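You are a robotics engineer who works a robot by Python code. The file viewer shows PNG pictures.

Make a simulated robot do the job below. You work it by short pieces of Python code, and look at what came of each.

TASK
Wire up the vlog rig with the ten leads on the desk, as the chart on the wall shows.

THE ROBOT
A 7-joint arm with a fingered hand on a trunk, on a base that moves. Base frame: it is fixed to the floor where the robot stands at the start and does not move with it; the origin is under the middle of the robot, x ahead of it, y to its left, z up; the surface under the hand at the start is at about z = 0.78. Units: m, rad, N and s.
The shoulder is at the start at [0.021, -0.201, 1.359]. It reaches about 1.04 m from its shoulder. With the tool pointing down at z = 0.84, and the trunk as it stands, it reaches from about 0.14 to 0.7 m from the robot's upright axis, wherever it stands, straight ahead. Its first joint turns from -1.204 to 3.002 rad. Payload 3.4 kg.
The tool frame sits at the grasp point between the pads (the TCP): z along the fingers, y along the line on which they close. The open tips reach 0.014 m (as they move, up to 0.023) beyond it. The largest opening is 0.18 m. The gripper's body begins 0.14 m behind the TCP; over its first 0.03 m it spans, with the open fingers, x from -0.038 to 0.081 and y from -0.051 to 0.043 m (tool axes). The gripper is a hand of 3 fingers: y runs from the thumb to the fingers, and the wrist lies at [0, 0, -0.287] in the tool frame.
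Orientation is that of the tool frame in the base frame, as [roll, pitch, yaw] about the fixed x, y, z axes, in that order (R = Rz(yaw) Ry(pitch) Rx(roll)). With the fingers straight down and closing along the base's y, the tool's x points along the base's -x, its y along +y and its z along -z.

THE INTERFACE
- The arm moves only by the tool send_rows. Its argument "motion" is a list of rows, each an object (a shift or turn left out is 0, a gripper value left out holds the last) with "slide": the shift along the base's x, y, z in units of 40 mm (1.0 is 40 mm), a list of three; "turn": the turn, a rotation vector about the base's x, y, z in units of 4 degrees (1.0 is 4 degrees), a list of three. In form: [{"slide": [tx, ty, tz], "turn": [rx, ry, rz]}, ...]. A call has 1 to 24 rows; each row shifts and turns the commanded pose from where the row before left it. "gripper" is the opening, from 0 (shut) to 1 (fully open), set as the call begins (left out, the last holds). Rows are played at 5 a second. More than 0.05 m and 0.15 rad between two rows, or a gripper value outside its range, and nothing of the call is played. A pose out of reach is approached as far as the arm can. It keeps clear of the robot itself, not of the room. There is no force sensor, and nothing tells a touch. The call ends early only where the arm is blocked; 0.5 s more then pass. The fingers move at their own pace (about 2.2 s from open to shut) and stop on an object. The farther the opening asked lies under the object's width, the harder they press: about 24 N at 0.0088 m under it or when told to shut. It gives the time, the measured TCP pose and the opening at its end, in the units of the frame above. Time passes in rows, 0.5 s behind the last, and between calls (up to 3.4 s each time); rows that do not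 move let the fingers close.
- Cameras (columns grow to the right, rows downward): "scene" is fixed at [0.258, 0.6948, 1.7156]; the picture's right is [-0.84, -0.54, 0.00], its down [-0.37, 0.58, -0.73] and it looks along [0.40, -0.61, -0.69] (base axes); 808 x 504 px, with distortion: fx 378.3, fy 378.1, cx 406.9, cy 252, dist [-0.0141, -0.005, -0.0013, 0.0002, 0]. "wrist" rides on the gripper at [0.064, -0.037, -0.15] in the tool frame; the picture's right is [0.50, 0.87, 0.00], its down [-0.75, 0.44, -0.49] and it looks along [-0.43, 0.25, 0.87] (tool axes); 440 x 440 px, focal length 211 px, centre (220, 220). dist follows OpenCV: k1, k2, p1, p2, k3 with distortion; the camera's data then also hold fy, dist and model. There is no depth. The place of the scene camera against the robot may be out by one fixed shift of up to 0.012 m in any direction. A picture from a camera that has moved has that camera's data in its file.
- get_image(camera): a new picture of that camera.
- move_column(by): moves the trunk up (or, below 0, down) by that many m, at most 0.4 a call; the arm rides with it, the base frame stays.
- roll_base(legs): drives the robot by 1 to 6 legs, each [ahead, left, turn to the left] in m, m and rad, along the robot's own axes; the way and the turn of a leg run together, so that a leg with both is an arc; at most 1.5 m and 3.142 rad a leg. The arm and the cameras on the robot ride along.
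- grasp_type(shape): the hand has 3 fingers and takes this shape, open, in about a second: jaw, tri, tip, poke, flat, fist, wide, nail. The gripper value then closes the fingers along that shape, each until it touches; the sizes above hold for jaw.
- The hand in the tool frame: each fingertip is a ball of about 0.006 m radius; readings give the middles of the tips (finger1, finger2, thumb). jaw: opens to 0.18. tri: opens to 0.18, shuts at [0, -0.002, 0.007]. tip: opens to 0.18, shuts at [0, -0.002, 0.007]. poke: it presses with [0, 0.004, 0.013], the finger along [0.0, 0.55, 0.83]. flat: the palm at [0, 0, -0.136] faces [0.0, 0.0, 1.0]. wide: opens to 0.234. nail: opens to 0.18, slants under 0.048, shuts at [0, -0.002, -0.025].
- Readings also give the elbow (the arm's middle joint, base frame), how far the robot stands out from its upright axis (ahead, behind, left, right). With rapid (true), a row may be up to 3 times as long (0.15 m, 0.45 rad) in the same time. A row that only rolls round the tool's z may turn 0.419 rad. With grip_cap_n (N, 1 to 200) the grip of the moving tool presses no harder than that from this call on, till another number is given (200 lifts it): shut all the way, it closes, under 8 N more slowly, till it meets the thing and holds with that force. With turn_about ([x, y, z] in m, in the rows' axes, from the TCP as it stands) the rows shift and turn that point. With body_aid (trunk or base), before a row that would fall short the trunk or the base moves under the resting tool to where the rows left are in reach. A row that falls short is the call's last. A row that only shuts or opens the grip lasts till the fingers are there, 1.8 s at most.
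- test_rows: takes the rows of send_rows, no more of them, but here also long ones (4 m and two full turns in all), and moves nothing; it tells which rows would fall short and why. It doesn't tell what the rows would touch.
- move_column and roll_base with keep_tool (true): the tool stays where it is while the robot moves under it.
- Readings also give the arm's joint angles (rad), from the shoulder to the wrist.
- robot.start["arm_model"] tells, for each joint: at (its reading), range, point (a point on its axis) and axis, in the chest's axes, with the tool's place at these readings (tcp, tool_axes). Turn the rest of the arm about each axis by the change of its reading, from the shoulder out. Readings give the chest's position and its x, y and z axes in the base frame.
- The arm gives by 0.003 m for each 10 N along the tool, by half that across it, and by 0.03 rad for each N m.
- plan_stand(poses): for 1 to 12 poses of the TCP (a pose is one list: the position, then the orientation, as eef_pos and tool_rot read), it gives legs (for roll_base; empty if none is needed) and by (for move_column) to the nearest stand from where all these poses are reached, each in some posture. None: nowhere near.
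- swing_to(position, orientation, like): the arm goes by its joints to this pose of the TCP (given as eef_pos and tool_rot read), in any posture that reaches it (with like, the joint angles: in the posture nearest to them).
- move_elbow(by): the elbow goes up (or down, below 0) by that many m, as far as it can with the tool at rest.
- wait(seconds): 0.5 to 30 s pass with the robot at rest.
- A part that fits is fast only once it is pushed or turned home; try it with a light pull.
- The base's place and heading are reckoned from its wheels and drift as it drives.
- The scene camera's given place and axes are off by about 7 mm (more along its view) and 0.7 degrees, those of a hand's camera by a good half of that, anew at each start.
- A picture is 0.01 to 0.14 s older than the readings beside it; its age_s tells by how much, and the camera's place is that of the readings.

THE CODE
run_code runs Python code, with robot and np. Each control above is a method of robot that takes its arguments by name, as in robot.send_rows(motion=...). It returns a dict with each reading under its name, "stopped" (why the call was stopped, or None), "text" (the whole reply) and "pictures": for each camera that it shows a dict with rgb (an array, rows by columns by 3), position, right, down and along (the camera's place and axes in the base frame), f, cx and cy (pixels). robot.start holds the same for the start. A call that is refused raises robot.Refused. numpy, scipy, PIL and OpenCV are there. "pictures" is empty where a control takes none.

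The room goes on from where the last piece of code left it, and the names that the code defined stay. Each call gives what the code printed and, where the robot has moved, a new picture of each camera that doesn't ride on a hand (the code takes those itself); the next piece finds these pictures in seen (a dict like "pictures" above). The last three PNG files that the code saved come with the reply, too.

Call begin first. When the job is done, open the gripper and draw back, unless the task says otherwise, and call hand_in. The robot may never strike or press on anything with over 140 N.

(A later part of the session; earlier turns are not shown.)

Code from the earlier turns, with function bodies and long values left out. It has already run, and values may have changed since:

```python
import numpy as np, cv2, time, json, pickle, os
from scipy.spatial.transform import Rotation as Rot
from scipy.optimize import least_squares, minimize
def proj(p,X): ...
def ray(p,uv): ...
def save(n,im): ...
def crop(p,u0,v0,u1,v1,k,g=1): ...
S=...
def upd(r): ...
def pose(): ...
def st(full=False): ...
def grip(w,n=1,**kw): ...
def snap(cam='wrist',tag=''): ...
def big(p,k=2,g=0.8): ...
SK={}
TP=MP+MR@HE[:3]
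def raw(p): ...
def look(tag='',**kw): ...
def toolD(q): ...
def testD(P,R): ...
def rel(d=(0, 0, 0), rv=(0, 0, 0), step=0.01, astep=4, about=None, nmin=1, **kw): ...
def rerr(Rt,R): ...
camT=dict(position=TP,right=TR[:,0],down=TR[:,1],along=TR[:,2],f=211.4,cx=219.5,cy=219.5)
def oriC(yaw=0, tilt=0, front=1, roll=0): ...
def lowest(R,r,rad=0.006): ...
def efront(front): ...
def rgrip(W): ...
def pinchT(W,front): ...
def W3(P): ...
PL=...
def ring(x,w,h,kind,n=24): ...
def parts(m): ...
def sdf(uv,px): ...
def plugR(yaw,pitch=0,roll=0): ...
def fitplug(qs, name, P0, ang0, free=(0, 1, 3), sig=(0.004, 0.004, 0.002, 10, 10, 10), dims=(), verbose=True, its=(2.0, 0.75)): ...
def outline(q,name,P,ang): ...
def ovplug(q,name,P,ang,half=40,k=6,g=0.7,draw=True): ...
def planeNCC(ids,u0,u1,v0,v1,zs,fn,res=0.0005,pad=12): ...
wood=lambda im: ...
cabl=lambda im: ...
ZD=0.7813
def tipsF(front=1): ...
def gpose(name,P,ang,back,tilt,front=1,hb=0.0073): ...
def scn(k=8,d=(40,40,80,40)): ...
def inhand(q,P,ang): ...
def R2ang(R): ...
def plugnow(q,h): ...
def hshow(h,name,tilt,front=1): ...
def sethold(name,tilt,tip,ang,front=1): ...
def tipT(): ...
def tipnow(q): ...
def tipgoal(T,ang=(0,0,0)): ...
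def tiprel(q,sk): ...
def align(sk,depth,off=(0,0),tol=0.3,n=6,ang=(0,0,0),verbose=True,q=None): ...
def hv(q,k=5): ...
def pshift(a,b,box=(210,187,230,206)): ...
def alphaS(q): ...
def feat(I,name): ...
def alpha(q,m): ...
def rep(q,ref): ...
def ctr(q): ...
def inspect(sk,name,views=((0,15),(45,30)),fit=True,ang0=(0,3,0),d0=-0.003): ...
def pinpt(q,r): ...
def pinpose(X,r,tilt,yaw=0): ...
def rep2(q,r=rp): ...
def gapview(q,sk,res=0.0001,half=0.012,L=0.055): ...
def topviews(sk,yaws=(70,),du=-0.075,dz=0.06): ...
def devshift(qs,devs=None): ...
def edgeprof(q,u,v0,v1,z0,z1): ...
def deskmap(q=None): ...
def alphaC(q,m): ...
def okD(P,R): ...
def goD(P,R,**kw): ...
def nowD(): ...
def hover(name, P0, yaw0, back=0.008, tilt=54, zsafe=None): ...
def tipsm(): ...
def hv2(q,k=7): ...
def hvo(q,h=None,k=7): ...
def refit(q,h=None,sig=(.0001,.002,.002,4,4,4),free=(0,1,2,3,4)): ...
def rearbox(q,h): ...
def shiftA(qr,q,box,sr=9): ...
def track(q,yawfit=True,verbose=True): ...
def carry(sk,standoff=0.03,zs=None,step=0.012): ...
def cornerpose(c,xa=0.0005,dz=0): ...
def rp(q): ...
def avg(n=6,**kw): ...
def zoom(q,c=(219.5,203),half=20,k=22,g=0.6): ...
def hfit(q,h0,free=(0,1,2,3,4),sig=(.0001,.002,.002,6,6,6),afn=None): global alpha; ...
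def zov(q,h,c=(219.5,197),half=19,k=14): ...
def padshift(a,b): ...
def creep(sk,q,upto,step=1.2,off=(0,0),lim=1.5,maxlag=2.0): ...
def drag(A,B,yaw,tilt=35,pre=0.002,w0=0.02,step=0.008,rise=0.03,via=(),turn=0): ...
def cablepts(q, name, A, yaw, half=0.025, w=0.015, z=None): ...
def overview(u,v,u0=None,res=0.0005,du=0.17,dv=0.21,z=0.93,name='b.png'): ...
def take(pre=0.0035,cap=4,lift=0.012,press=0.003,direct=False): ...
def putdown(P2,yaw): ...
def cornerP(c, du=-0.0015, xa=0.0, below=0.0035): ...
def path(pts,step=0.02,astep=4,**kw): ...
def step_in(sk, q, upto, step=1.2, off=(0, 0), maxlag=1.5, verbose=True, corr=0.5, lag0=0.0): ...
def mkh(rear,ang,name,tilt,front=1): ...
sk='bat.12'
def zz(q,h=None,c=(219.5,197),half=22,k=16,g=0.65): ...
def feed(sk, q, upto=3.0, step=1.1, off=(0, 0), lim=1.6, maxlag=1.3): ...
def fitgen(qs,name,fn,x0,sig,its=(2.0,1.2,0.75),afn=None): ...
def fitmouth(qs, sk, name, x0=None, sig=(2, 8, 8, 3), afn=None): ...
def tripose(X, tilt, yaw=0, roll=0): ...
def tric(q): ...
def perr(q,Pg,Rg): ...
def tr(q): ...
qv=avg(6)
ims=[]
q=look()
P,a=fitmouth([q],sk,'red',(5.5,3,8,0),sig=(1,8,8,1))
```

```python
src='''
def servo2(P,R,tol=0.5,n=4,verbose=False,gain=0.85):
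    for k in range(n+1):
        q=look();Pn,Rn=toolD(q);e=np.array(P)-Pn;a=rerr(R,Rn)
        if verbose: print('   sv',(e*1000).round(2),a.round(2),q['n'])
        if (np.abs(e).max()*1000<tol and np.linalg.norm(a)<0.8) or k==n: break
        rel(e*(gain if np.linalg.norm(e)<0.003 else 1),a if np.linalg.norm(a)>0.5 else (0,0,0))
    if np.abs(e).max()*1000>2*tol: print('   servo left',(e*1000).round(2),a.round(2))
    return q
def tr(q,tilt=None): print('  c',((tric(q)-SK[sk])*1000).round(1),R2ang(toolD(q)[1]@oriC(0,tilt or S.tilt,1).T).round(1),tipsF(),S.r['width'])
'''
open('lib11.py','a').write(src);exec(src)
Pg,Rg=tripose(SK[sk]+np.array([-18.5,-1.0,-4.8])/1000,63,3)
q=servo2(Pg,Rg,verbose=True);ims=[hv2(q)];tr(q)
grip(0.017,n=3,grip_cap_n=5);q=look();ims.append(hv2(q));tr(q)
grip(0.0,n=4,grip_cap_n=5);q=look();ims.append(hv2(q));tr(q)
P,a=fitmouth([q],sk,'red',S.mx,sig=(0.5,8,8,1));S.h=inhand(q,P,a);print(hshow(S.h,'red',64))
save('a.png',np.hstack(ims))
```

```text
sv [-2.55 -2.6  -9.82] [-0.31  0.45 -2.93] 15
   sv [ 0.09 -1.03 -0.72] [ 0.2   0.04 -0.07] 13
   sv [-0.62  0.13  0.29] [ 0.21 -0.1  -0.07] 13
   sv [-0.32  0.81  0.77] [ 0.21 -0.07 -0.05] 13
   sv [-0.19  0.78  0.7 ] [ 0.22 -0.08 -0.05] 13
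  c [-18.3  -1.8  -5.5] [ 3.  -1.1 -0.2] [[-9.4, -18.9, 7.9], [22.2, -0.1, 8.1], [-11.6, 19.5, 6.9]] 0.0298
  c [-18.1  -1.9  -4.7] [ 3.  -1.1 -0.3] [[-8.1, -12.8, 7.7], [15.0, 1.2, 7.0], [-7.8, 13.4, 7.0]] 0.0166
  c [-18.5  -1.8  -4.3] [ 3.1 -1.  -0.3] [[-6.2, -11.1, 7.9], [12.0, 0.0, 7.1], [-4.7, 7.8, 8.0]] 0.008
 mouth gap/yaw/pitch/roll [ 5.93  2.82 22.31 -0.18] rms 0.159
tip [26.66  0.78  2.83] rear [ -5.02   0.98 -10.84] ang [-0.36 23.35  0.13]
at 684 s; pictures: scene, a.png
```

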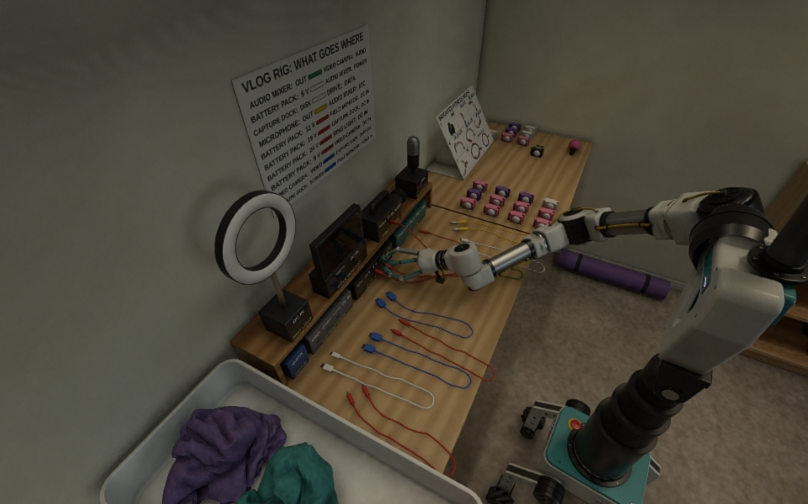

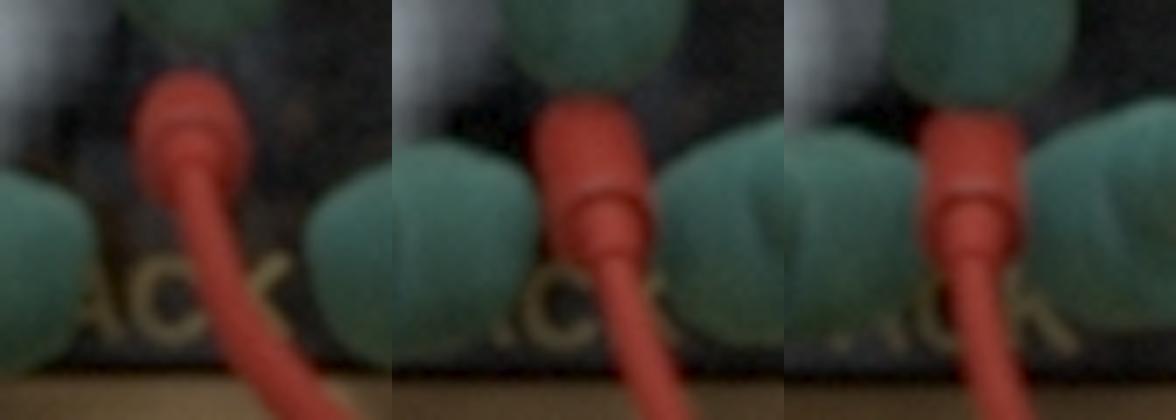

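```python
for d in ([-0.3,1.0,3.5],[0.6,0.6,3.0],[1.0,0,1.5]):
    rel(np.array(d)/1000);q=look();tr(q)
ims=[hv2(q)]
grip(0.03,n=3,grip_cap_n=5);q=look();tr(q);ims.append(hv2(q))
P,a=fitmouth([q],sk,'red',(5.5,3,12,0),sig=(1,8,8,1))
save('a.png',np.hstack(ims))
for fr in (0,2):
    print(fr,efront(fr),(oriC(0,80,fr)@TP).round(3))
    for t in (70,80,86):
        R=oriC(0,t,fr);Pg=SK[sk]+[-0.025,0,0];print(t,testD(Pg,R)[:300])
am=robot.start['arm_model'];print(am if not isinstance(am,dict) else {k:(v if k!='joints' else [j['range'] for j in v]) for k,v in am.items()})
```

```text
c [-19.   -1.2  -1.9] [ 3.  -1.1 -0.3] [[-6.2, -11.1, 7.9], [11.5, -1.3, 7.2], [-4.8, 8.8, 6.5]] 0.0079
  c [-18.8  -0.2   1.8] [ 3.  -1.1 -0.3] [[-4.7, -10.8, 8.4], [8.6, -0.2, 7.3], [-4.8, 8.8, 6.5]] 0.0078
  c [-18.3   0.2   3.2] [ 3.  -1.2 -0.3] [[-5.0, -11.0, 6.7], [8.7, -0.1, 6.6], [-4.8, 8.8, 6.5]] 0.0087
  c [-17.3   0.3   3.6] [ 3.  -1.1 -0.2] [[-10.1, -18.5, 6.9], [20.3, -0.0, 6.7], [-10.2, 17.8, 8.3]] 0.029
 mouth gap/yaw/pitch/roll [ 8.85 15.3  22.54 -0.01] rms 0.145
0 [0.866 0.5   0.   ] [-0.143  0.065  0.064]
70 every row is in reach
fingertips at the last pose, as now bent (base frame): [[0.831, -0.009, 0.833], [0.821, -0.027, 0.803], [0.819, 0.009, 0.803]]
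80 every row is in reach
fingertips at the last pose, as now bent (base frame): [[0.827, -0.009, 0.835], [0.823, -0.027, 0.804], [0.821, 0.009, 0.804]]
86 every row is in reach
fingertips at the last pose, as now bent (base frame): [[0.825, -0.009, 0.836], [0.825, -0.027, 0.805], [0.822, 0.009, 0.805]]
2 [-0. -1.  0.] [-0.143 -0.066  0.063]
70 every row is in reach
fingertips at the last pose, as now bent (base frame): [[0.822, -0.027, 0.803], [0.818, 0.008, 0.804], [0.832, -0.008, 0.833]]
80 every row is in reach
fingertips at the last pose, as now bent (base frame): [[0.824, -0.027, 0.804], [0.82, 0.009, 0.805], [0.828, -0.009, 0.835]]
86 every row is in reach
fingertips at the last pose, as now bent (base frame): [[0.825, -0.027, 0.804], [0.821, 0.009, 0.805], [0.826, -0.009, 0.836]]
{'at': [1.1849, 1.43134, -0.97861, 2.10888, 1.62682, -1.77779, -0.90408], 'range': [[-1.15192, 2.96706], [-0.40143, 2.56563], [-2.56563, 2.56563], [0.03491, 2.51327], [-2.86234, 2.86234], [-2.00713, 2.00713], [-3.00197, 3.00197]], 'point': [[0.0176, -0.118, 0.0013], [0.0176, -0.1929, 0.0017], [0.0325, -0.3073, -0.0036], [0.0984, -0.5704, -0.0094], [0.2052, -0.5267, 0.0159], [0.4316, -0.432, 0.0658], [0.4319, -0.4326, 0.0108]], 'axis': [[0.0, -1.0, 0.0059], [-0.3748, -0.0055, -0.9271], [0.1289, -0.9906, -0.0463], [-0.2015, -0.0718, 0.9769], [0.7677, 0.6078, 0.203], [0.6187, -0.7856, 0.0126], [0.0057, -0.0115, -0.9999]], 'slides': [False, False, False, False, False, False, False], 'tcp': [0.4333, -0.4353, -0.2214], 'tool_axes': [[-1.0, -0.0004, -0.0057], [-0.0003, 0.9999, -0.0115], [0.0057, -0.0115, -0.9999]]}
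at 688 s; pictures: scene, a.png
```

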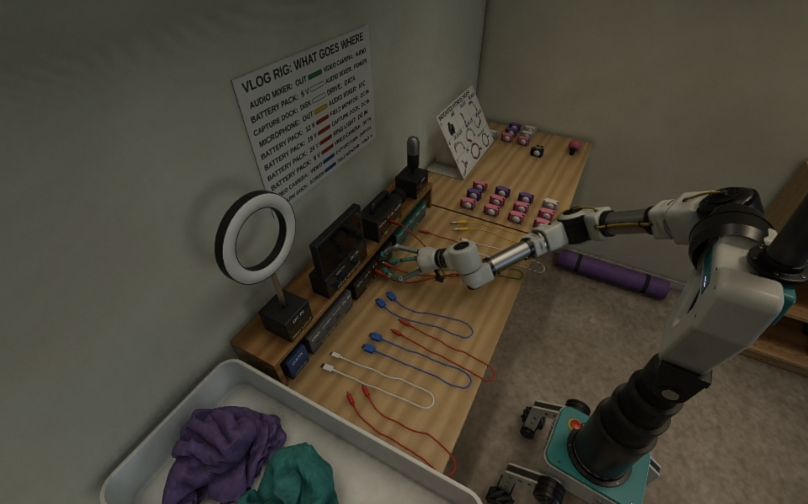

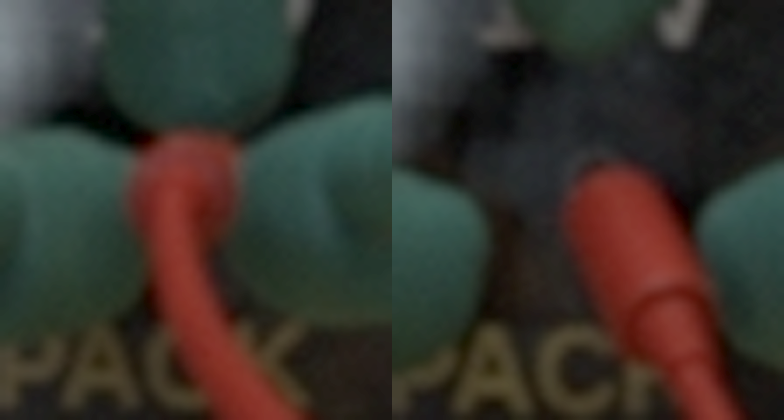

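```python
rel([-0.012,-0.002,0.014],step=0.008);rel([-0.04,0.0,0.05],step=0.02)
upd(robot.move_elbow(by=0.1));st(1)
def tripose(X,tilt,yaw=0,roll=0,front=None):
    R=oriC(yaw,tilt,S.front if front is None else front,roll);return np.array(X)-R@np.array([0,0,0.0065]),R
def tr(q): print('  c',((tric(q)-SK[sk])*1000).round(1),R2ang(toolD(q)[1]@oriC(0,S.tilt,S.front).T).round(1),tipsF(S.front),S.r['width'],q['n'])
S.front=0;S.tilt=80
Pg,Rg=tripose(SK[sk]+np.array([-60,-3,55])/1000,80,6)
goD(Pg,Rg,astep=8);q=look();tr(q);st(1)
save('a.png',big(q,2))
```

```text
t 691.7 pos [0.768, -0.0181, 0.887] rot [2.369, 0.884, 2.385] w 0.0295 jaw
 tips [[0.0187, 0.0108, 0.0074], [-0.0176, 0.0102, 0.0067], [-0.0001, -0.0205, 0.0083]] 
 q [1.328, 0.538, -1.854, 1.724, -0.007, -1.038, 0.698] elbow [0.3646, -0.3715, 1.1005] trunk [-0.32, 0.222] base [-0.0029, 0.0006, -0.003] chest [0.0203, -0.0049, 1.2128]
  c [-60.4  -0.2  54.9] [ 6.2 -0.2 -0.2] [[21.6, 0.0, 7.4], [-10.1, 17.6, 6.7], [-10.3, -17.7, 8.3]] 0.0295 20
t 695.2 pos [0.7765, -0.0144, 0.8722] rot [1.915, -1.018, 1.478] w 0.0295 jaw
 tips [[0.0187, 0.0108, 0.0074], [-0.0176, 0.0102, 0.0067], [-0.0001, -0.0205, 0.0083]] 
 q [0.559, 0.351, -0.958, 1.496, -0.712, -0.642, 2.426] elbow [0.2336, -0.3081, 0.8999] trunk [-0.32, 0.222] base [-0.0029, 0.0006, -0.003] chest [0.0196, -0.003, 1.2141]
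at 695 s; pictures: scene, a.png
```

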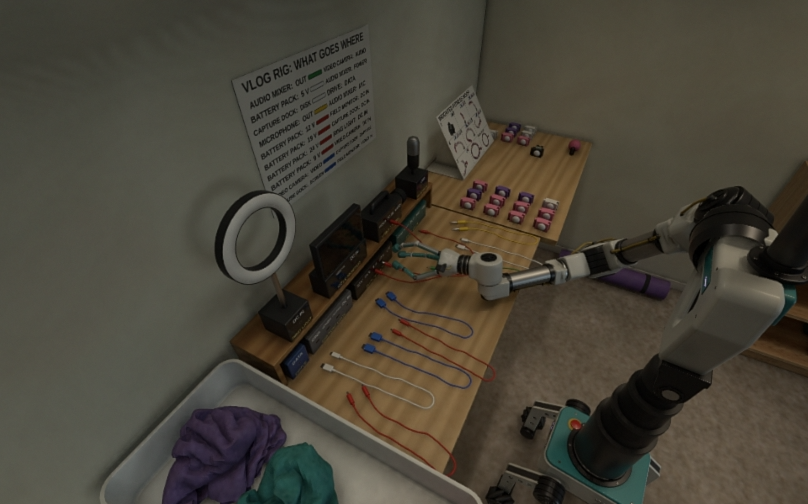

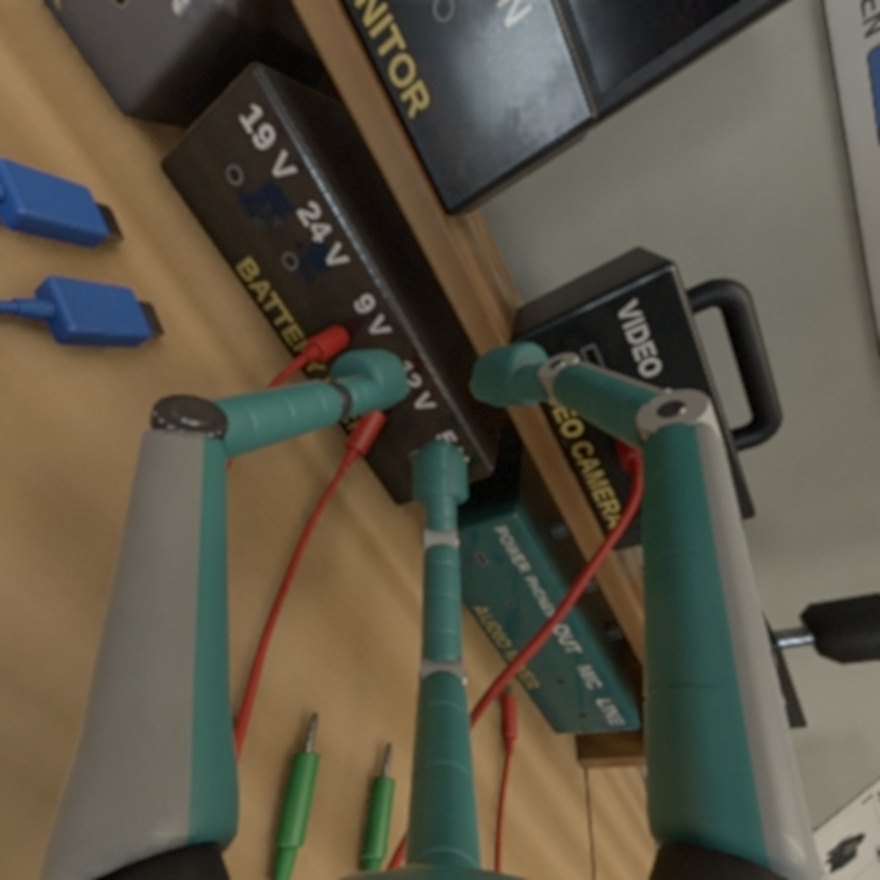

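```python
ps=seen['scene'];P,R=pose();Wc=P-R[:,2]*0.287
def mark(p,pts,box,k=6):
    im=np.ascontiguousarray(crop(p,*box,k,0.6))
    for X in pts:
        uv=(proj(p,np.array(X))-box[:2]+0.5)*k;cv2.circle(im,tuple(uv.round().astype(int).tolist()),3,(255,0,0),-1)
    return im
if 'dist' not in ps: print(ps.keys())
im1=mark(ps,[Wc-[0,0,d] for d in (0,0.03,0.06,0.09,0.12)],(420,220,570,330))
upd(robot.move_elbow(by=0.2));st(1)
ps2=snap('scene');P,R=pose();Wc=P-R[:,2]*0.287
im2=mark(ps2,[Wc-[0,0,d] for d in (0,0.03,0.06,0.09,0.12)],(420,220,570,330))
save('a.png',np.hstack([im1,im2]))
```

```text
t 696.9 pos [0.7774, -0.015, 0.8723] rot [1.912, -1.018, 1.481] w 0.0295 jaw
 tips [[0.0187, 0.0108, 0.0074], [-0.0176, 0.0102, 0.0067], [-0.0001, -0.0205, 0.0083]] 
 q [1.035, 0.534, -1.663, 1.511, -0.618, -0.894, 2.983] elbow [0.3222, -0.3709, 1.0153] trunk [-0.32, 0.222] base [-0.0029, 0.0006, -0.003] chest [0.0208, -0.0048, 1.2132]
at 697 s; pictures: scene, a.png
```

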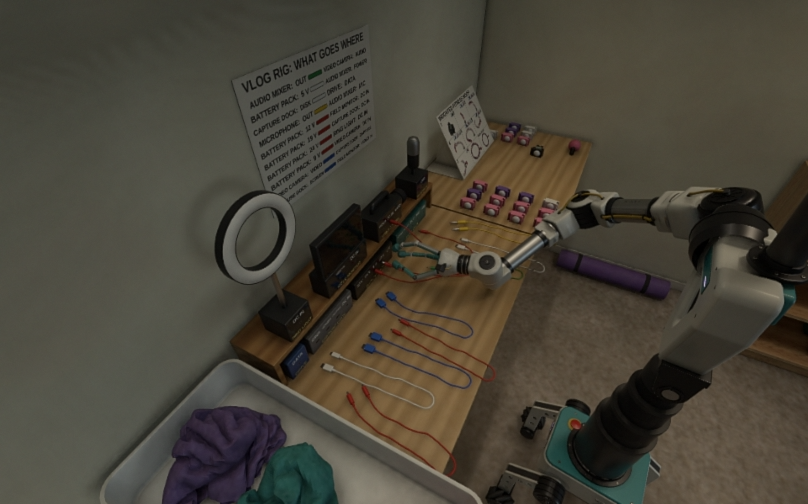

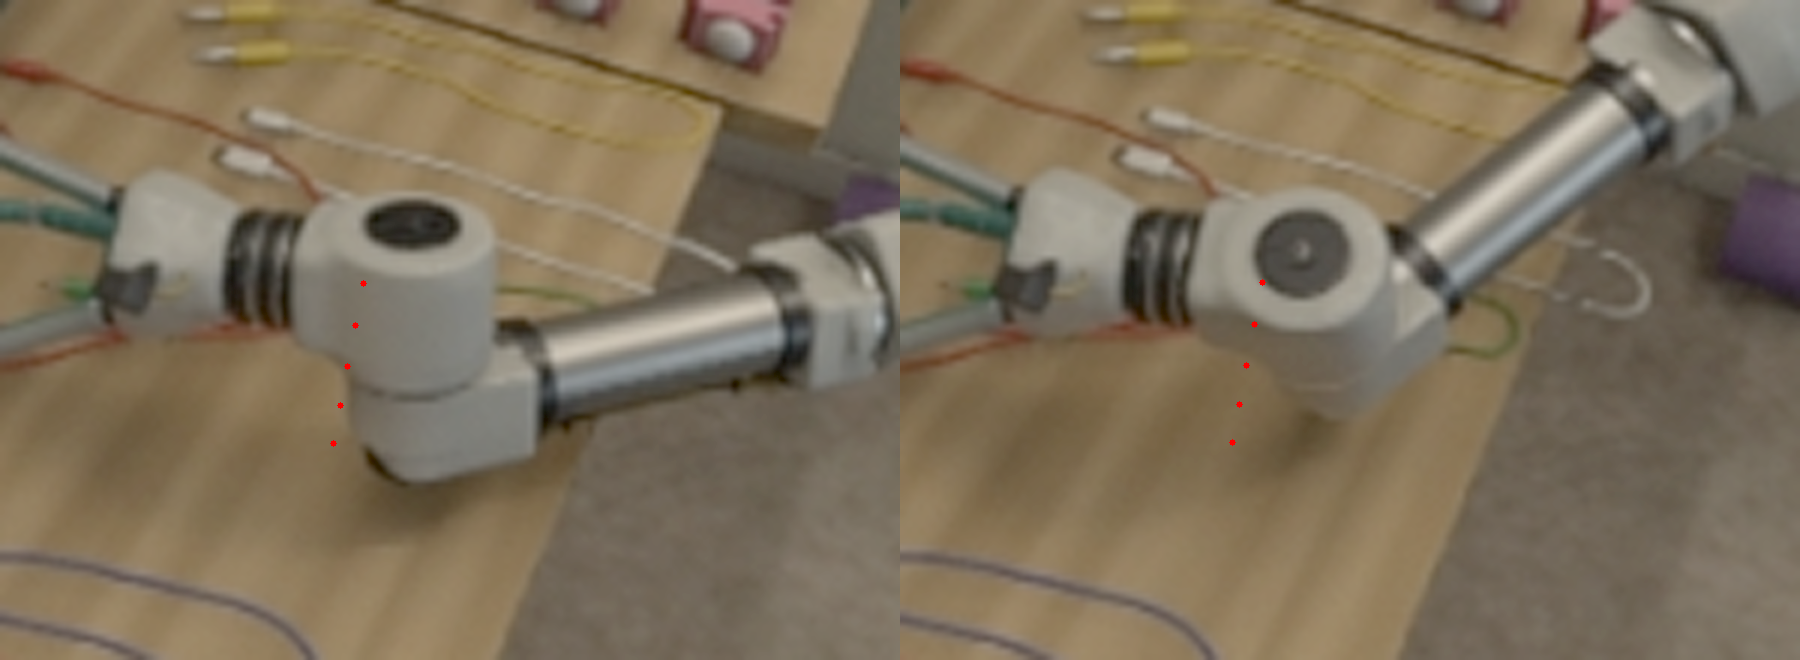

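```python
print([k for k in S.r.keys()])
src='''
AM=robot.start['arm_model']
def fk(qj=None):
    r=S.r;qj=np.array(r['joint angles'] if qj is None else qj);C=np.array(r['chest position'])
    ks=[k for k in r if k.startswith('chest') and 'position' not in k]
    A=np.array(r[ks[0]]).reshape(3,3).T if len(ks)==1 else np.array([r[k] for k in ks]).T
    R=np.eye(3);t=np.zeros(3);pts=[];axs=[]
    for p,a,q0,qq in zip(AM['point'],AM['axis'],AM['at'],qj):
        p=R@np.array(p)+t;a=R@np.array(a);pts.append(p);axs.append(a)
        Q=Rot.from_rotvec(a/np.linalg.norm(a)*(qq-q0)).as_matrix();R=Q@R;t=Q@(t-p)+p
    tcp=R@np.array(AM['tcp'])+t
    return np.array(pts)@A.T+C,np.array(axs)@A.T,A@tcp+C
def wristclear():
    p,a,tcp=fk();W=p[5];ax=a[5];lo=min(W[2]-0.105*ax[2],W[2]+0.045*ax[2])-0.043*np.sqrt(1-ax[2]**2)
    return round((lo-ZD)*1000),round(float(ax[2]),2)
'''
open('lib11.py','a').write(src);exec(src)
print(fk()[2],pose()[0],wristclear())
```

```text
['stopped', 'text', 't', 'eef_pos', 'tool_rot', 'width', 'shape', 'fingertips', 'joint angles', 'elbow', 'out of reach, approached as far as the arm can', 'trunk travel left (down, up)', 'robot x, y, heading', 'stands out', 'chest position', 'chest axes', 'pictures']
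[ 0.7758 -0.0092  0.8745] [ 0.7774 -0.015   0.8723] (30, 0.92)
at 697 s; pictures: none, as the robot has not moved
```

```python
S.front=1;S.tilt=64
Pg,Rg=tripose(SK[sk]+np.array([-60,-5,55])/1000,62,6)
goD(Pg,Rg,astep=8);upd(robot.move_elbow(by=0.1));print(wristclear())
Pg,Rg=tripose(SK[sk]+np.array([-26,-5,12])/1000,64,6);goD(Pg,Rg,step=0.015);q1=look();tr(q1)
P,a=fitmouth([q1],sk,'red',S.mx,sig=(1.5,8,8,1))
X=SK[sk]-plugR(*a)[:,0]*0.0205;print(((X-SK[sk])*1000).round(1))
Pg,Rg=tripose(X+[0,0.0005,0.001],64,7);q=servo2(Pg,Rg,tol=0.6,n=3);tr(q);print(wristclear())
P,a=fitmouth([q1,q],sk,'red',S.mx,sig=(1.5,8,8,1))
save('a.png',np.hstack([hv2(q1),hv2(q)]))
```

```text
(134, 0.6)
  c [-27.1  -5.4  13.2] [ 5.9 -0.3 -0.3] [[-10.8, -18.7, 7.4], [20.3, -0.0, 6.7], [-10.2, 17.8, 8.3]] 0.0295 16
 mouth gap/yaw/pitch/roll [ 8.09 20.3  24.27  0.4 ] rms 0.168
[-17.5  -6.5  -8.4]
  c [-17.7  -5.2  -7.4] [ 6.8 -0.1 -0. ] [[-9.9, -18.4, 7.7], [20.3, -0.0, 6.7], [-10.2, 17.8, 8.3]] 0.0282 14
(50, 0.77)
 mouth gap/yaw/pitch/roll [ 8.48 19.4  23.27  0.71] rms 0.157
at 706 s; pictures: scene, a.png
```

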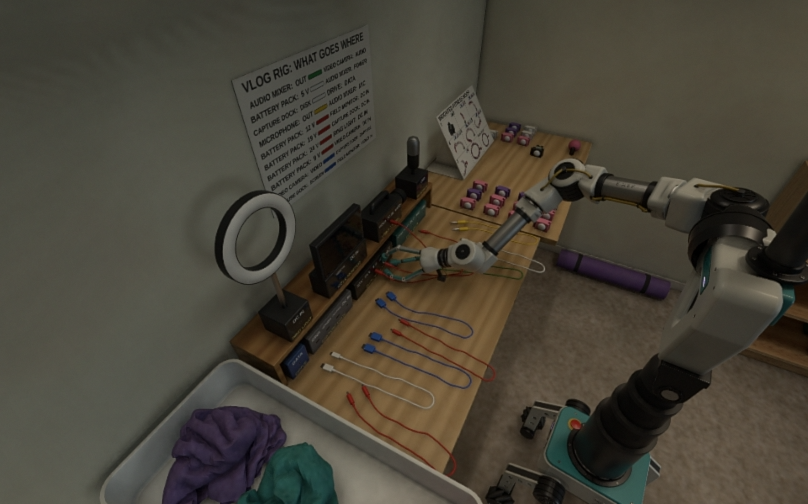

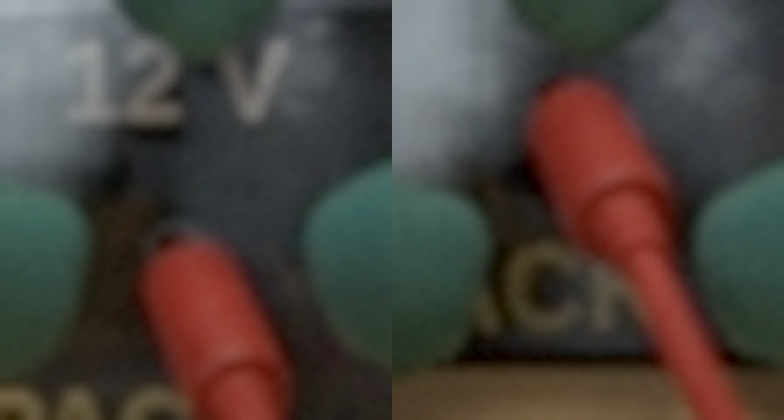

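```python
ims=[]
grip(0.0,n=6,grip_cap_n=5);q=look();ims.append(hv2(q));tr(q)
for k in range(3):
    c=(tric(q)-SK[sk])*1000;tgt=np.array([-18.6,0,2.0]);d=(tgt-c)/(3-k)
    rel(d/1000,(0,0,-2));q=look();ims.append(hv2(q));tr(q)
save('a.png',np.hstack(ims))
```

```text
c [-18.3  -5.2  -6.4] [ 6.8  0.  -0. ] [[-5.0, -11.0, 6.7], [12.7, -0.0, 6.8], [-5.4, 9.4, 6.8]] 0.0126 15
  c [-18.9  -3.7  -4.2] [ 5.  -0.1  0.1] [[-5.6, -10.5, 7.2], [11.5, -0.4, 7.0], [-5.9, 10.3, 6.9]] 0.0125 15
  c [-18.6  -2.8  -1.9] [ 3.   0.1 -0.3] [[-7.2, -11.3, 7.2], [10.6, -0.6, 6.6], [-5.9, 10.3, 6.9]] 0.0118 16
  c [-18.7   0.9   2.9] [ 1.  -0.  -0.2] [[-4.8, -9.7, 6.2], [8.2, -0.9, 6.8], [-5.9, 10.3, 6.9]] 0.0119 14
at 710 s; pictures: scene, a.png
```

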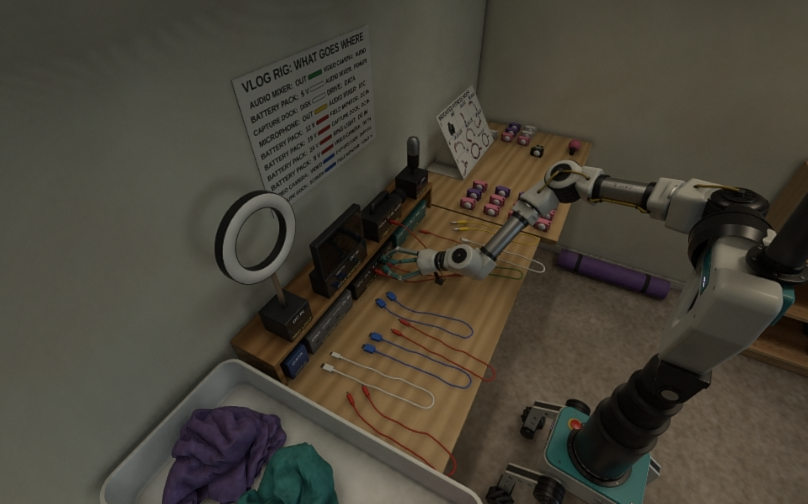

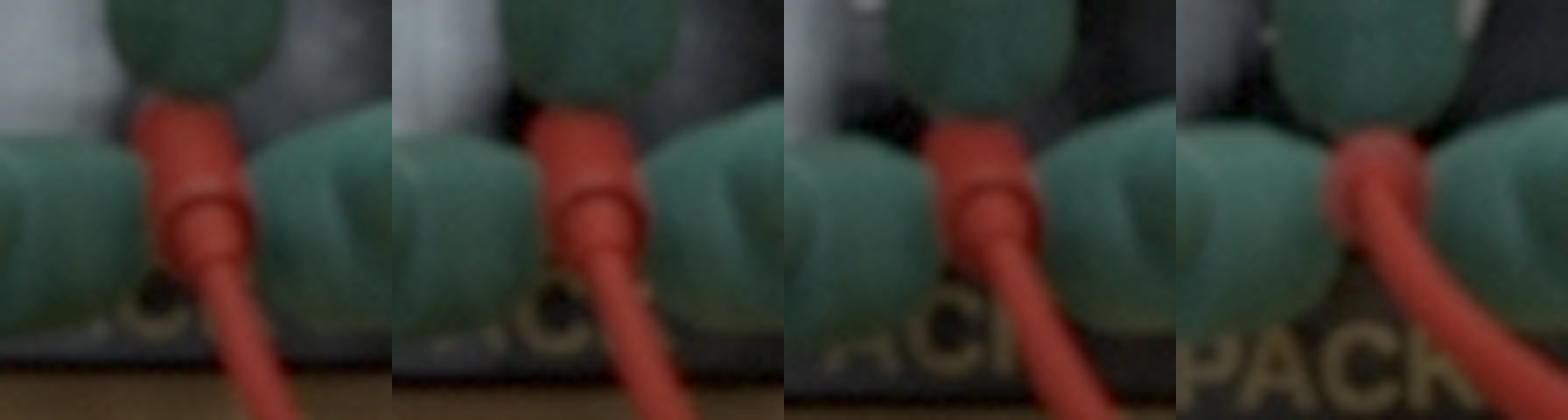

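```python
ims=[]
grip(0.0,n=3,grip_cap_n=24);q=look();tr(q);ims.append(zz(q,k=10))
c0=(tric(q)-SK[sk])*1000;cmd=c0[0]
for k in range(5):
    rel([0.001,0,0]);cmd+=1;q=look();tr(q);lag=cmd-(tric(q)-SK[sk])[0]*1000;print('lag',lag)
    if lag>1.7: break
rel([-lag/1000,0,0]);qv=avg(6);tr(qv)
P,a=fitmouth([qv],sk,'red',(5.5,0,0,0),sig=(0.1,8,8,1));S.h=inhand(qv,P,a);print(hshow(S.h,'red',64));ims.append(zz(qv,S.h,k=10));qcal=qv
rel([-0.012,0,0],step=0.003);qv=avg(6);tr(qv);ims.append(zz(qv,S.h,k=10));print(shiftA(qcal,qv,rearbox(qcal,S.h),5))
save('a.png',np.hstack(ims))
```

```text
c [-18.2   0.5   3.4] [ 1.   0.1 -0.2] [[-4.2, -9.0, 6.6], [7.0, -1.0, 4.6], [-4.8, 9.0, 6.3]] 0.0127 14
  c [-18.    0.6   3.4] [ 1.   0.1 -0.2] [[-4.8, -10.1, 5.6], [7.0, -1.0, 4.6], [-4.8, 9.0, 6.3]] 0.0127 14
lag 0.8466733559089299
  c [-17.4   0.7   3.9] [ 0.9  0.2 -0.2] [[-4.8, -10.1, 5.6], [5.3, -1.6, 4.5], [-4.8, 9.0, 6.3]] 0.0131 14
lag 1.2250650699751056
  c [-16.7   1.1   3.9] [ 0.9  0.2 -0.2] [[-4.8, -10.1, 5.6], [5.0, -1.9, 3.7], [-4.8, 9.0, 6.3]] 0.0133 14
lag 1.5759556454799615
  c [-16.3   1.    3.9] [ 0.9  0.2 -0.2] [[-4.8, -10.1, 5.6], [5.0, -1.9, 3.7], [-4.8, 9.0, 6.3]] 0.0133 14
lag 2.14530761197695
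  c [-16.4   1.    3.9] [ 0.9  0.2 -0.2] [[-4.8, -10.1, 5.6], [5.0, -1.9, 3.7], [-4.8, 9.0, 6.3]] 0.0133 14
 mouth gap/yaw/pitch/roll [ 5.49 -2.04  1.39  0.05] rms 0.291
tip [25.25 -1.36 -6.7 ] rear [-9.19  0.41 -7.43] ang [-2.94  1.21  0.28]
  c [-27.2   0.5   3.2] [ 1.   0.  -0.2] [[-4.0, -9.9, 6.4], [5.0, -1.9, 3.7], [-4.8, 9.0, 6.3]] 0.0123 15
[0.6579 0.9875 0.9768]
at 715 s; pictures: scene, a.png
```

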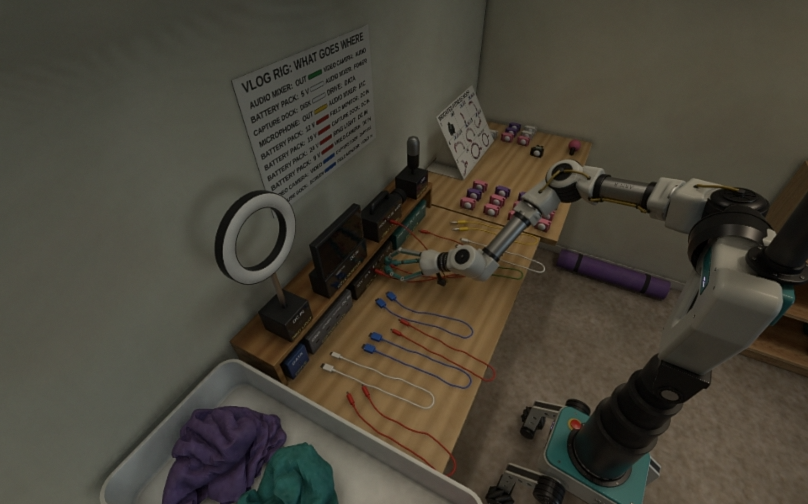

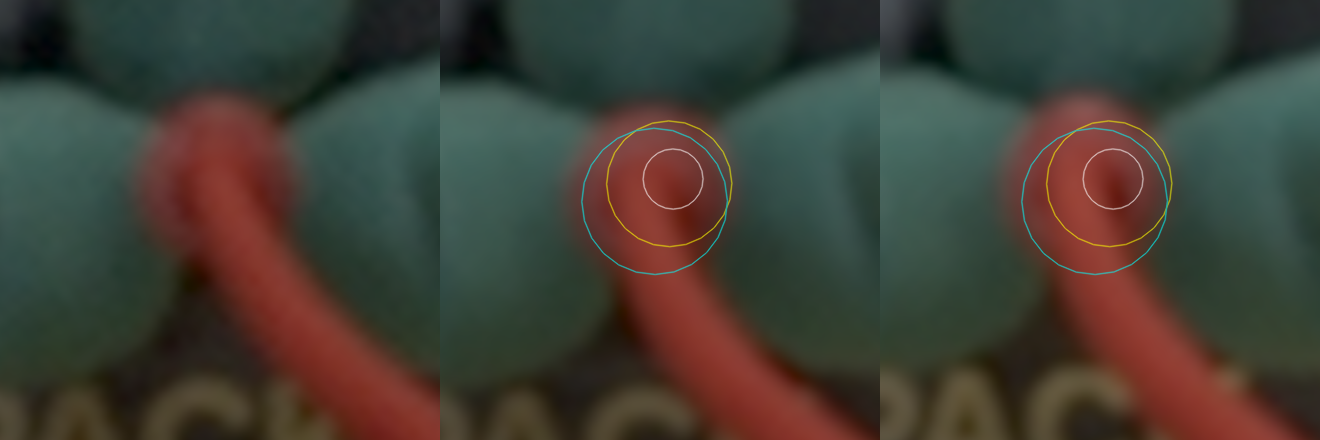

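```python
src='''
def ringfit(q,name,c0,r0=7.6,show=False):
    # circle of the plug's rear face in an end-on picture; rays that run into the cord are left out
    f=feat(q['rgb'].astype(float),name)[0];c=np.array(c0,float);from scipy.ndimage import map_coordinates as mc
    for it in range(3):
        pts=[];rr=np.arange(r0-3.5,r0+4.5,0.1)
        for a in np.arange(0,360,7.5):
            d=np.array([np.cos(np.radians(a)),np.sin(np.radians(a))]);v=mc(f,(c+rr[:,None]*d).T[::-1],order=3)
            hi=v[:20].max();lo=v[-15:].mean()
            if hi-lo<12 or lo>0.3*hi: continue
            k=np.where(v>(hi+lo)/2)[0].max();pts.append(c+rr[k]*d)
        pts=np.array(pts)
        r=least_squares(lambda x:np.r_[(np.linalg.norm(pts-x[:2],axis=1)-x[2])/0.15,(x[2]-r0)/0.1],np.r_[c,r0],loss='cauchy');c=r.x[:2]
    e=np.linalg.norm(pts-c,axis=1)-r.x[2]
    return c,r.x[2],pts,e
def rearat(c,x,tilt,front=1):
    R=oriC(0,tilt,front);d=R@ray(camT,np.array(c));o=R@TP;return (o+d*(x/1000-o[0])/d[0])*1000
def hold2(name,tilt,tip,rear,roll=0):
    d=np.array(tip,float)-np.array(rear,float);sethold(name,tilt,tip,(np.degrees(np.arctan2(d[1],d[0])),np.degrees(np.arcsin(d[2]/np.linalg.norm(d))),roll))
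def rearpx(h=None):
    h=h or S.h;return proj(camT,h[0]-h[1][:,0]*PL[S.name]['L'])
'''
open('lib11.py','a').write(src);exec(src)
for x in (qcal,qv):
    c,r,pts,e=ringfit(x,'red',rearpx()+[0.5,2]);print(c.round(2),round(r,2),len(pts),rearat(c,-9.2,64).round(2))
hold2('red',64,(25.2,-2.0,-7.7),rearat(c,-9.2,64));print(hshow(S.h,'red',64));qout=qv
sk='mon.DC'
Pg,Rg=tipgoal(SK[sk]+[-0.02,0,0]);P,R=nowD();print(Pg,okD(Pg,Rg))
path([(P+[-0.03,0,0.01],R),(P+[-0.045,0.01,0.07],R),(Pg+[-0.03,-0.02,0],Rg),(Pg,Rg)],step=0.02)
qv=avg(6);print(tiprel(qv,sk),tipsF());c,r,pts,e=ringfit(qv,'red',rearpx());print(c.round(2),round(r,2),len(pts),rearat(c,-9.2,64).round(2))
save('a.png',np.hstack([zz(qout,S.h,k=12),zz(qv,S.h,k=12)]))
```

```text
[220.4 200.4] 7.68 42 [-9.2   0.7  -6.24]
[220.87 200.73] 7.63 42 [-9.2   1.04 -5.99]
tip [25.2 -2.  -7.7] rear [-9.12  1.04 -5.99] ang [-5.06 -2.83 -0.  ]
[0.8006 0.0414 0.9379] True
(array([-20.9234,   0.7442,   0.495 ]), array([0.0561, 0.3497, 0.1654])) [[-2.5, -4.2, 6.9], [4.4, -1.5, 7.4], [-1.3, 2.5, 6.4]]
Traceback (most recent call last):
  File "code121", line 30, in <module>
    qv=avg(6);print(tiprel(qv,sk),tipsF());c,r,pts,e=ringfit(qv,'red',rearpx());print(c.round(2),round(r,2),len(pts),rearat(c,-9.2,64).round(2))
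                                                     ~~~~~~~^^^^^^^^^^^^^^^^^^^
ValueError: operands could not be broadcast together with shapes (0,) (2,)
at 718 s; pictures: scene
```

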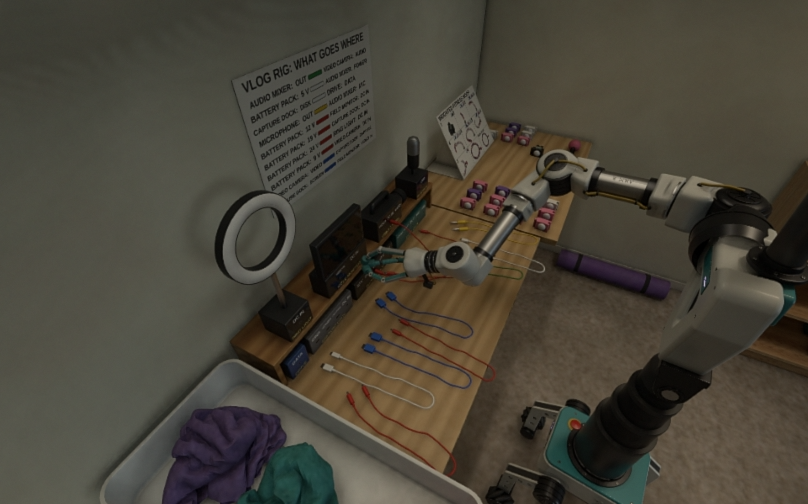

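```python
save('c.png',big(qv,2)[::-1,::-1])
rel([-0.06,0,0.02],step=0.03)
r=overview(0.68,-0.10)
save('a.png',big(S.q,2)[::-1,::-1])
```

```text
at 724 s; pictures: scene, c.png, b.png, a.png
```

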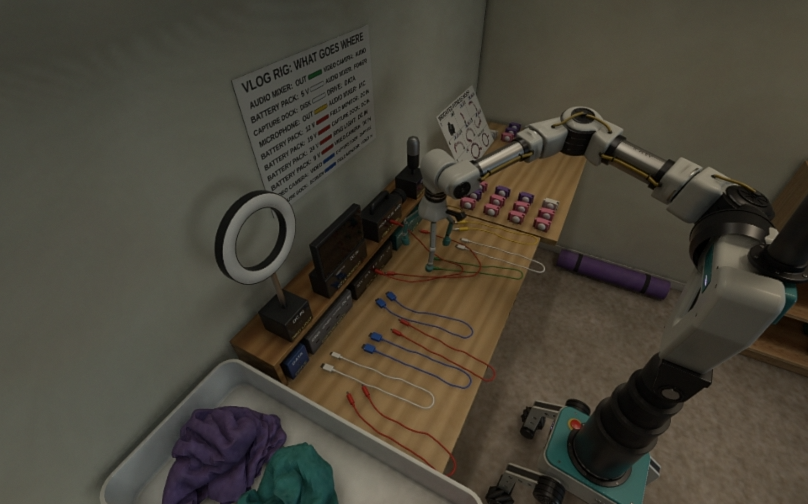

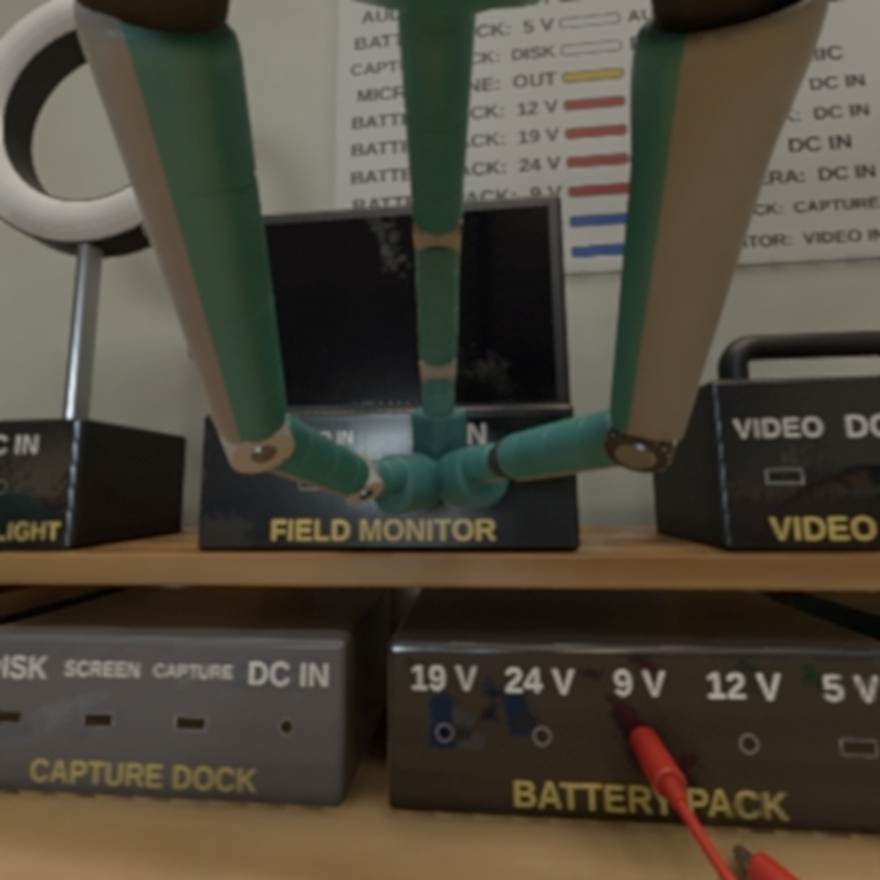

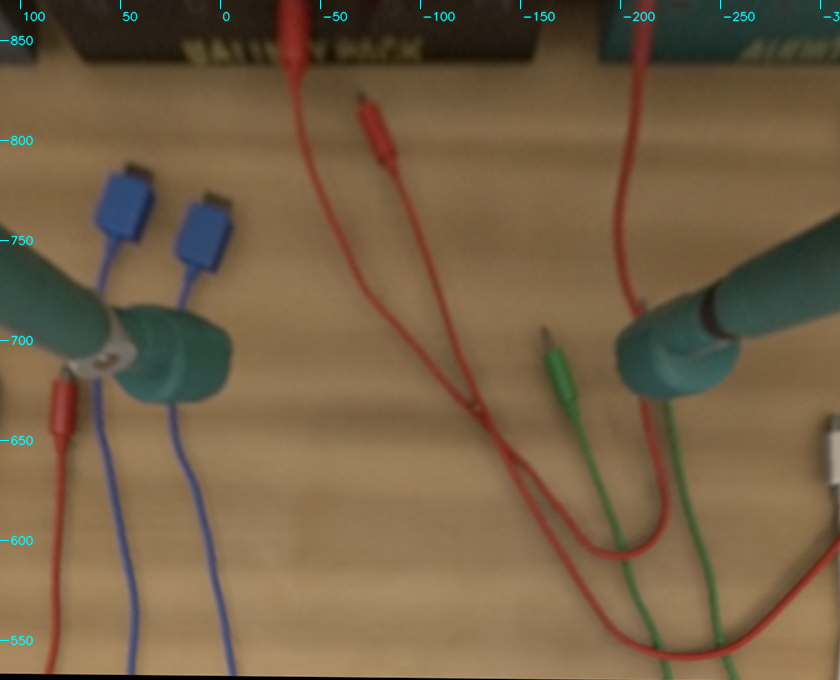

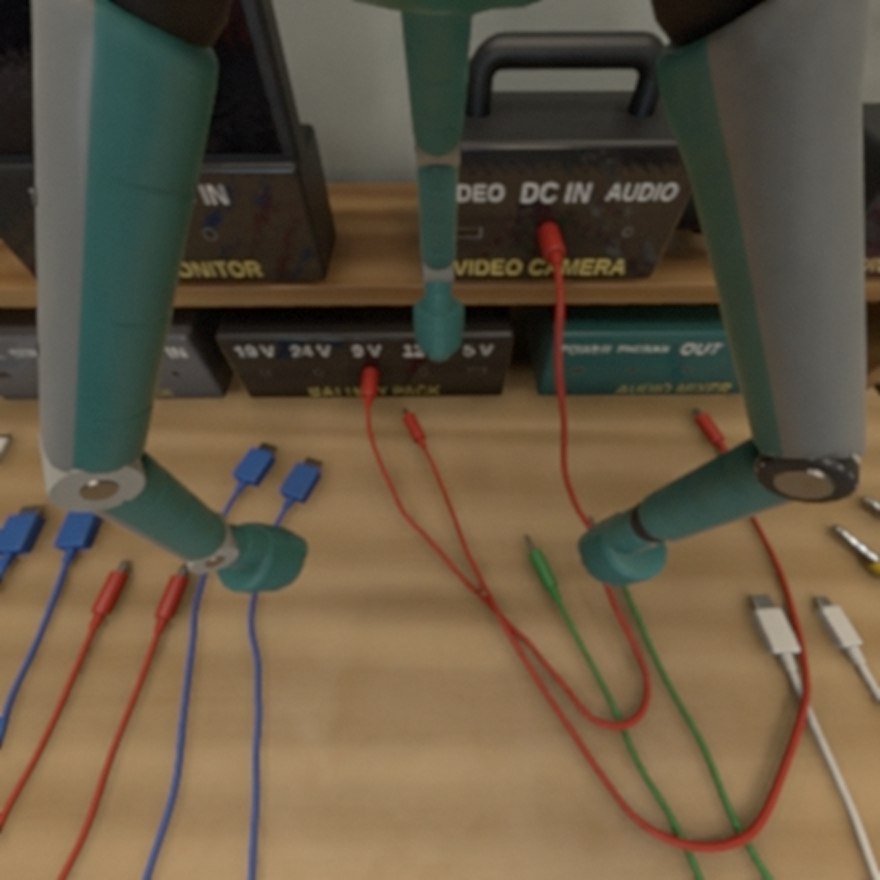

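```python
goD([0.62,-0.08,0.96],oriC(0,46,1))
def rad(): 
    t=np.array(S.r['fingertips'])*1000;return np.c_[np.hypot(t[:,0],t[:,1]),t[:,2]].round(1).tolist()
for w,cap in ((0.02,24),(0.014,24),(0.0086,24),(0.004,24),(0.0,24),(0.02,5),(0.0086,5),(0.0,5)):
    grip(w,n=3,grip_cap_n=cap);print(w,cap,S.r['width'],rad())
ims=[]
upd(robot.grasp_type(shape='nail'))
for w in (0.05,0.035,0.022,0.011,0.0):
    grip(w,n=3,grip_cap_n=5);print('nail',w,S.r['width'],rad());p=snap();ims.append(crop(p,90,100,350,300,2,0.7)[::-1,::-1])
save('a.png',np.vstack([np.hstack(ims[:3]),np.hstack(ims[3:]+[ims[0]*0])]))
print(S.r['text'])
```

```text
0.02 24 0.0199 [[15.7, 7.0], [15.9, 6.5], [15.7, 6.0]]
0.014 24 0.012 [[13.1, 6.8], [13.0, 8.2], [13.0, 7.8]]
0.0086 24 0.0085 [[11.5, 7.2], [10.2, 8.1], [9.1, 7.3]]
0.004 24 0.0038 [[7.9, 6.6], [7.9, 7.4], [7.5, 6.7]]
0.0 24 0.0 [[4.4, 7.2], [3.8, 6.8], [2.9, 6.6]]
0.02 5 0.0191 [[16.0, 7.0], [16.2, 7.3], [16.6, 8.6]]
0.0086 5 0.0096 [[10.6, 7.0], [11.1, 5.9], [10.4, 7.2]]
0.0 5 0.0 [[5.8, 8.1], [4.6, 8.0], [5.0, 6.8]]
nail 0.05 0.05 [[30.8, -21.3], [31.5, -21.8], [31.2, -22.0]]
nail 0.035 0.0344 [[24.5, -24.4], [24.4, -23.8], [24.1, -24.4]]
nail 0.022 0.0213 [[17.1, -25.6], [17.0, -25.5], [17.7, -25.0]]
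nail 0.011 0.0095 [[10.8, -25.0], [9.8, -24.5], [10.5, -25.3]]
nail 0.0 0.0002 [[5.4, -25.4], [5.9, -23.8], [4.9, -24.9]]
t: 744.9
eef_pos: [0.6245, -0.0207, 0.9603]
tool_rot: [2.659, 0.668, 2.537]
width: 0.0002
shape: nail
fingertips: [[0.0047, 0.0027, -0.0254], [-0.0054, 0.0023, -0.0238], [-0.0004, -0.0049, -0.0249]]
joint angles: [1.834, 0.572, -2.082, 2.258, 0.6, -1.288, 0.836]
elbow: [0.3714, -0.3847, 1.2635]
joints allow a turn about the tool's z of: [3.84, -4.189]
trunk travel left (down, up): [-0.32, 0.222]
robot x, y, heading: [-0.0029, 0.0006, -0.003]
stands out: [0.64, 0.255, 0.236, 0.47]
chest position: [0.0219, -0.0039, 1.2099]
chest axes: [[0.9981, 0.0002, -0.0616], [0.0, 1.0, 0.0033], [0.0616, -0.0033, 0.9981]]
at 745 s; pictures: scene, a.png
```

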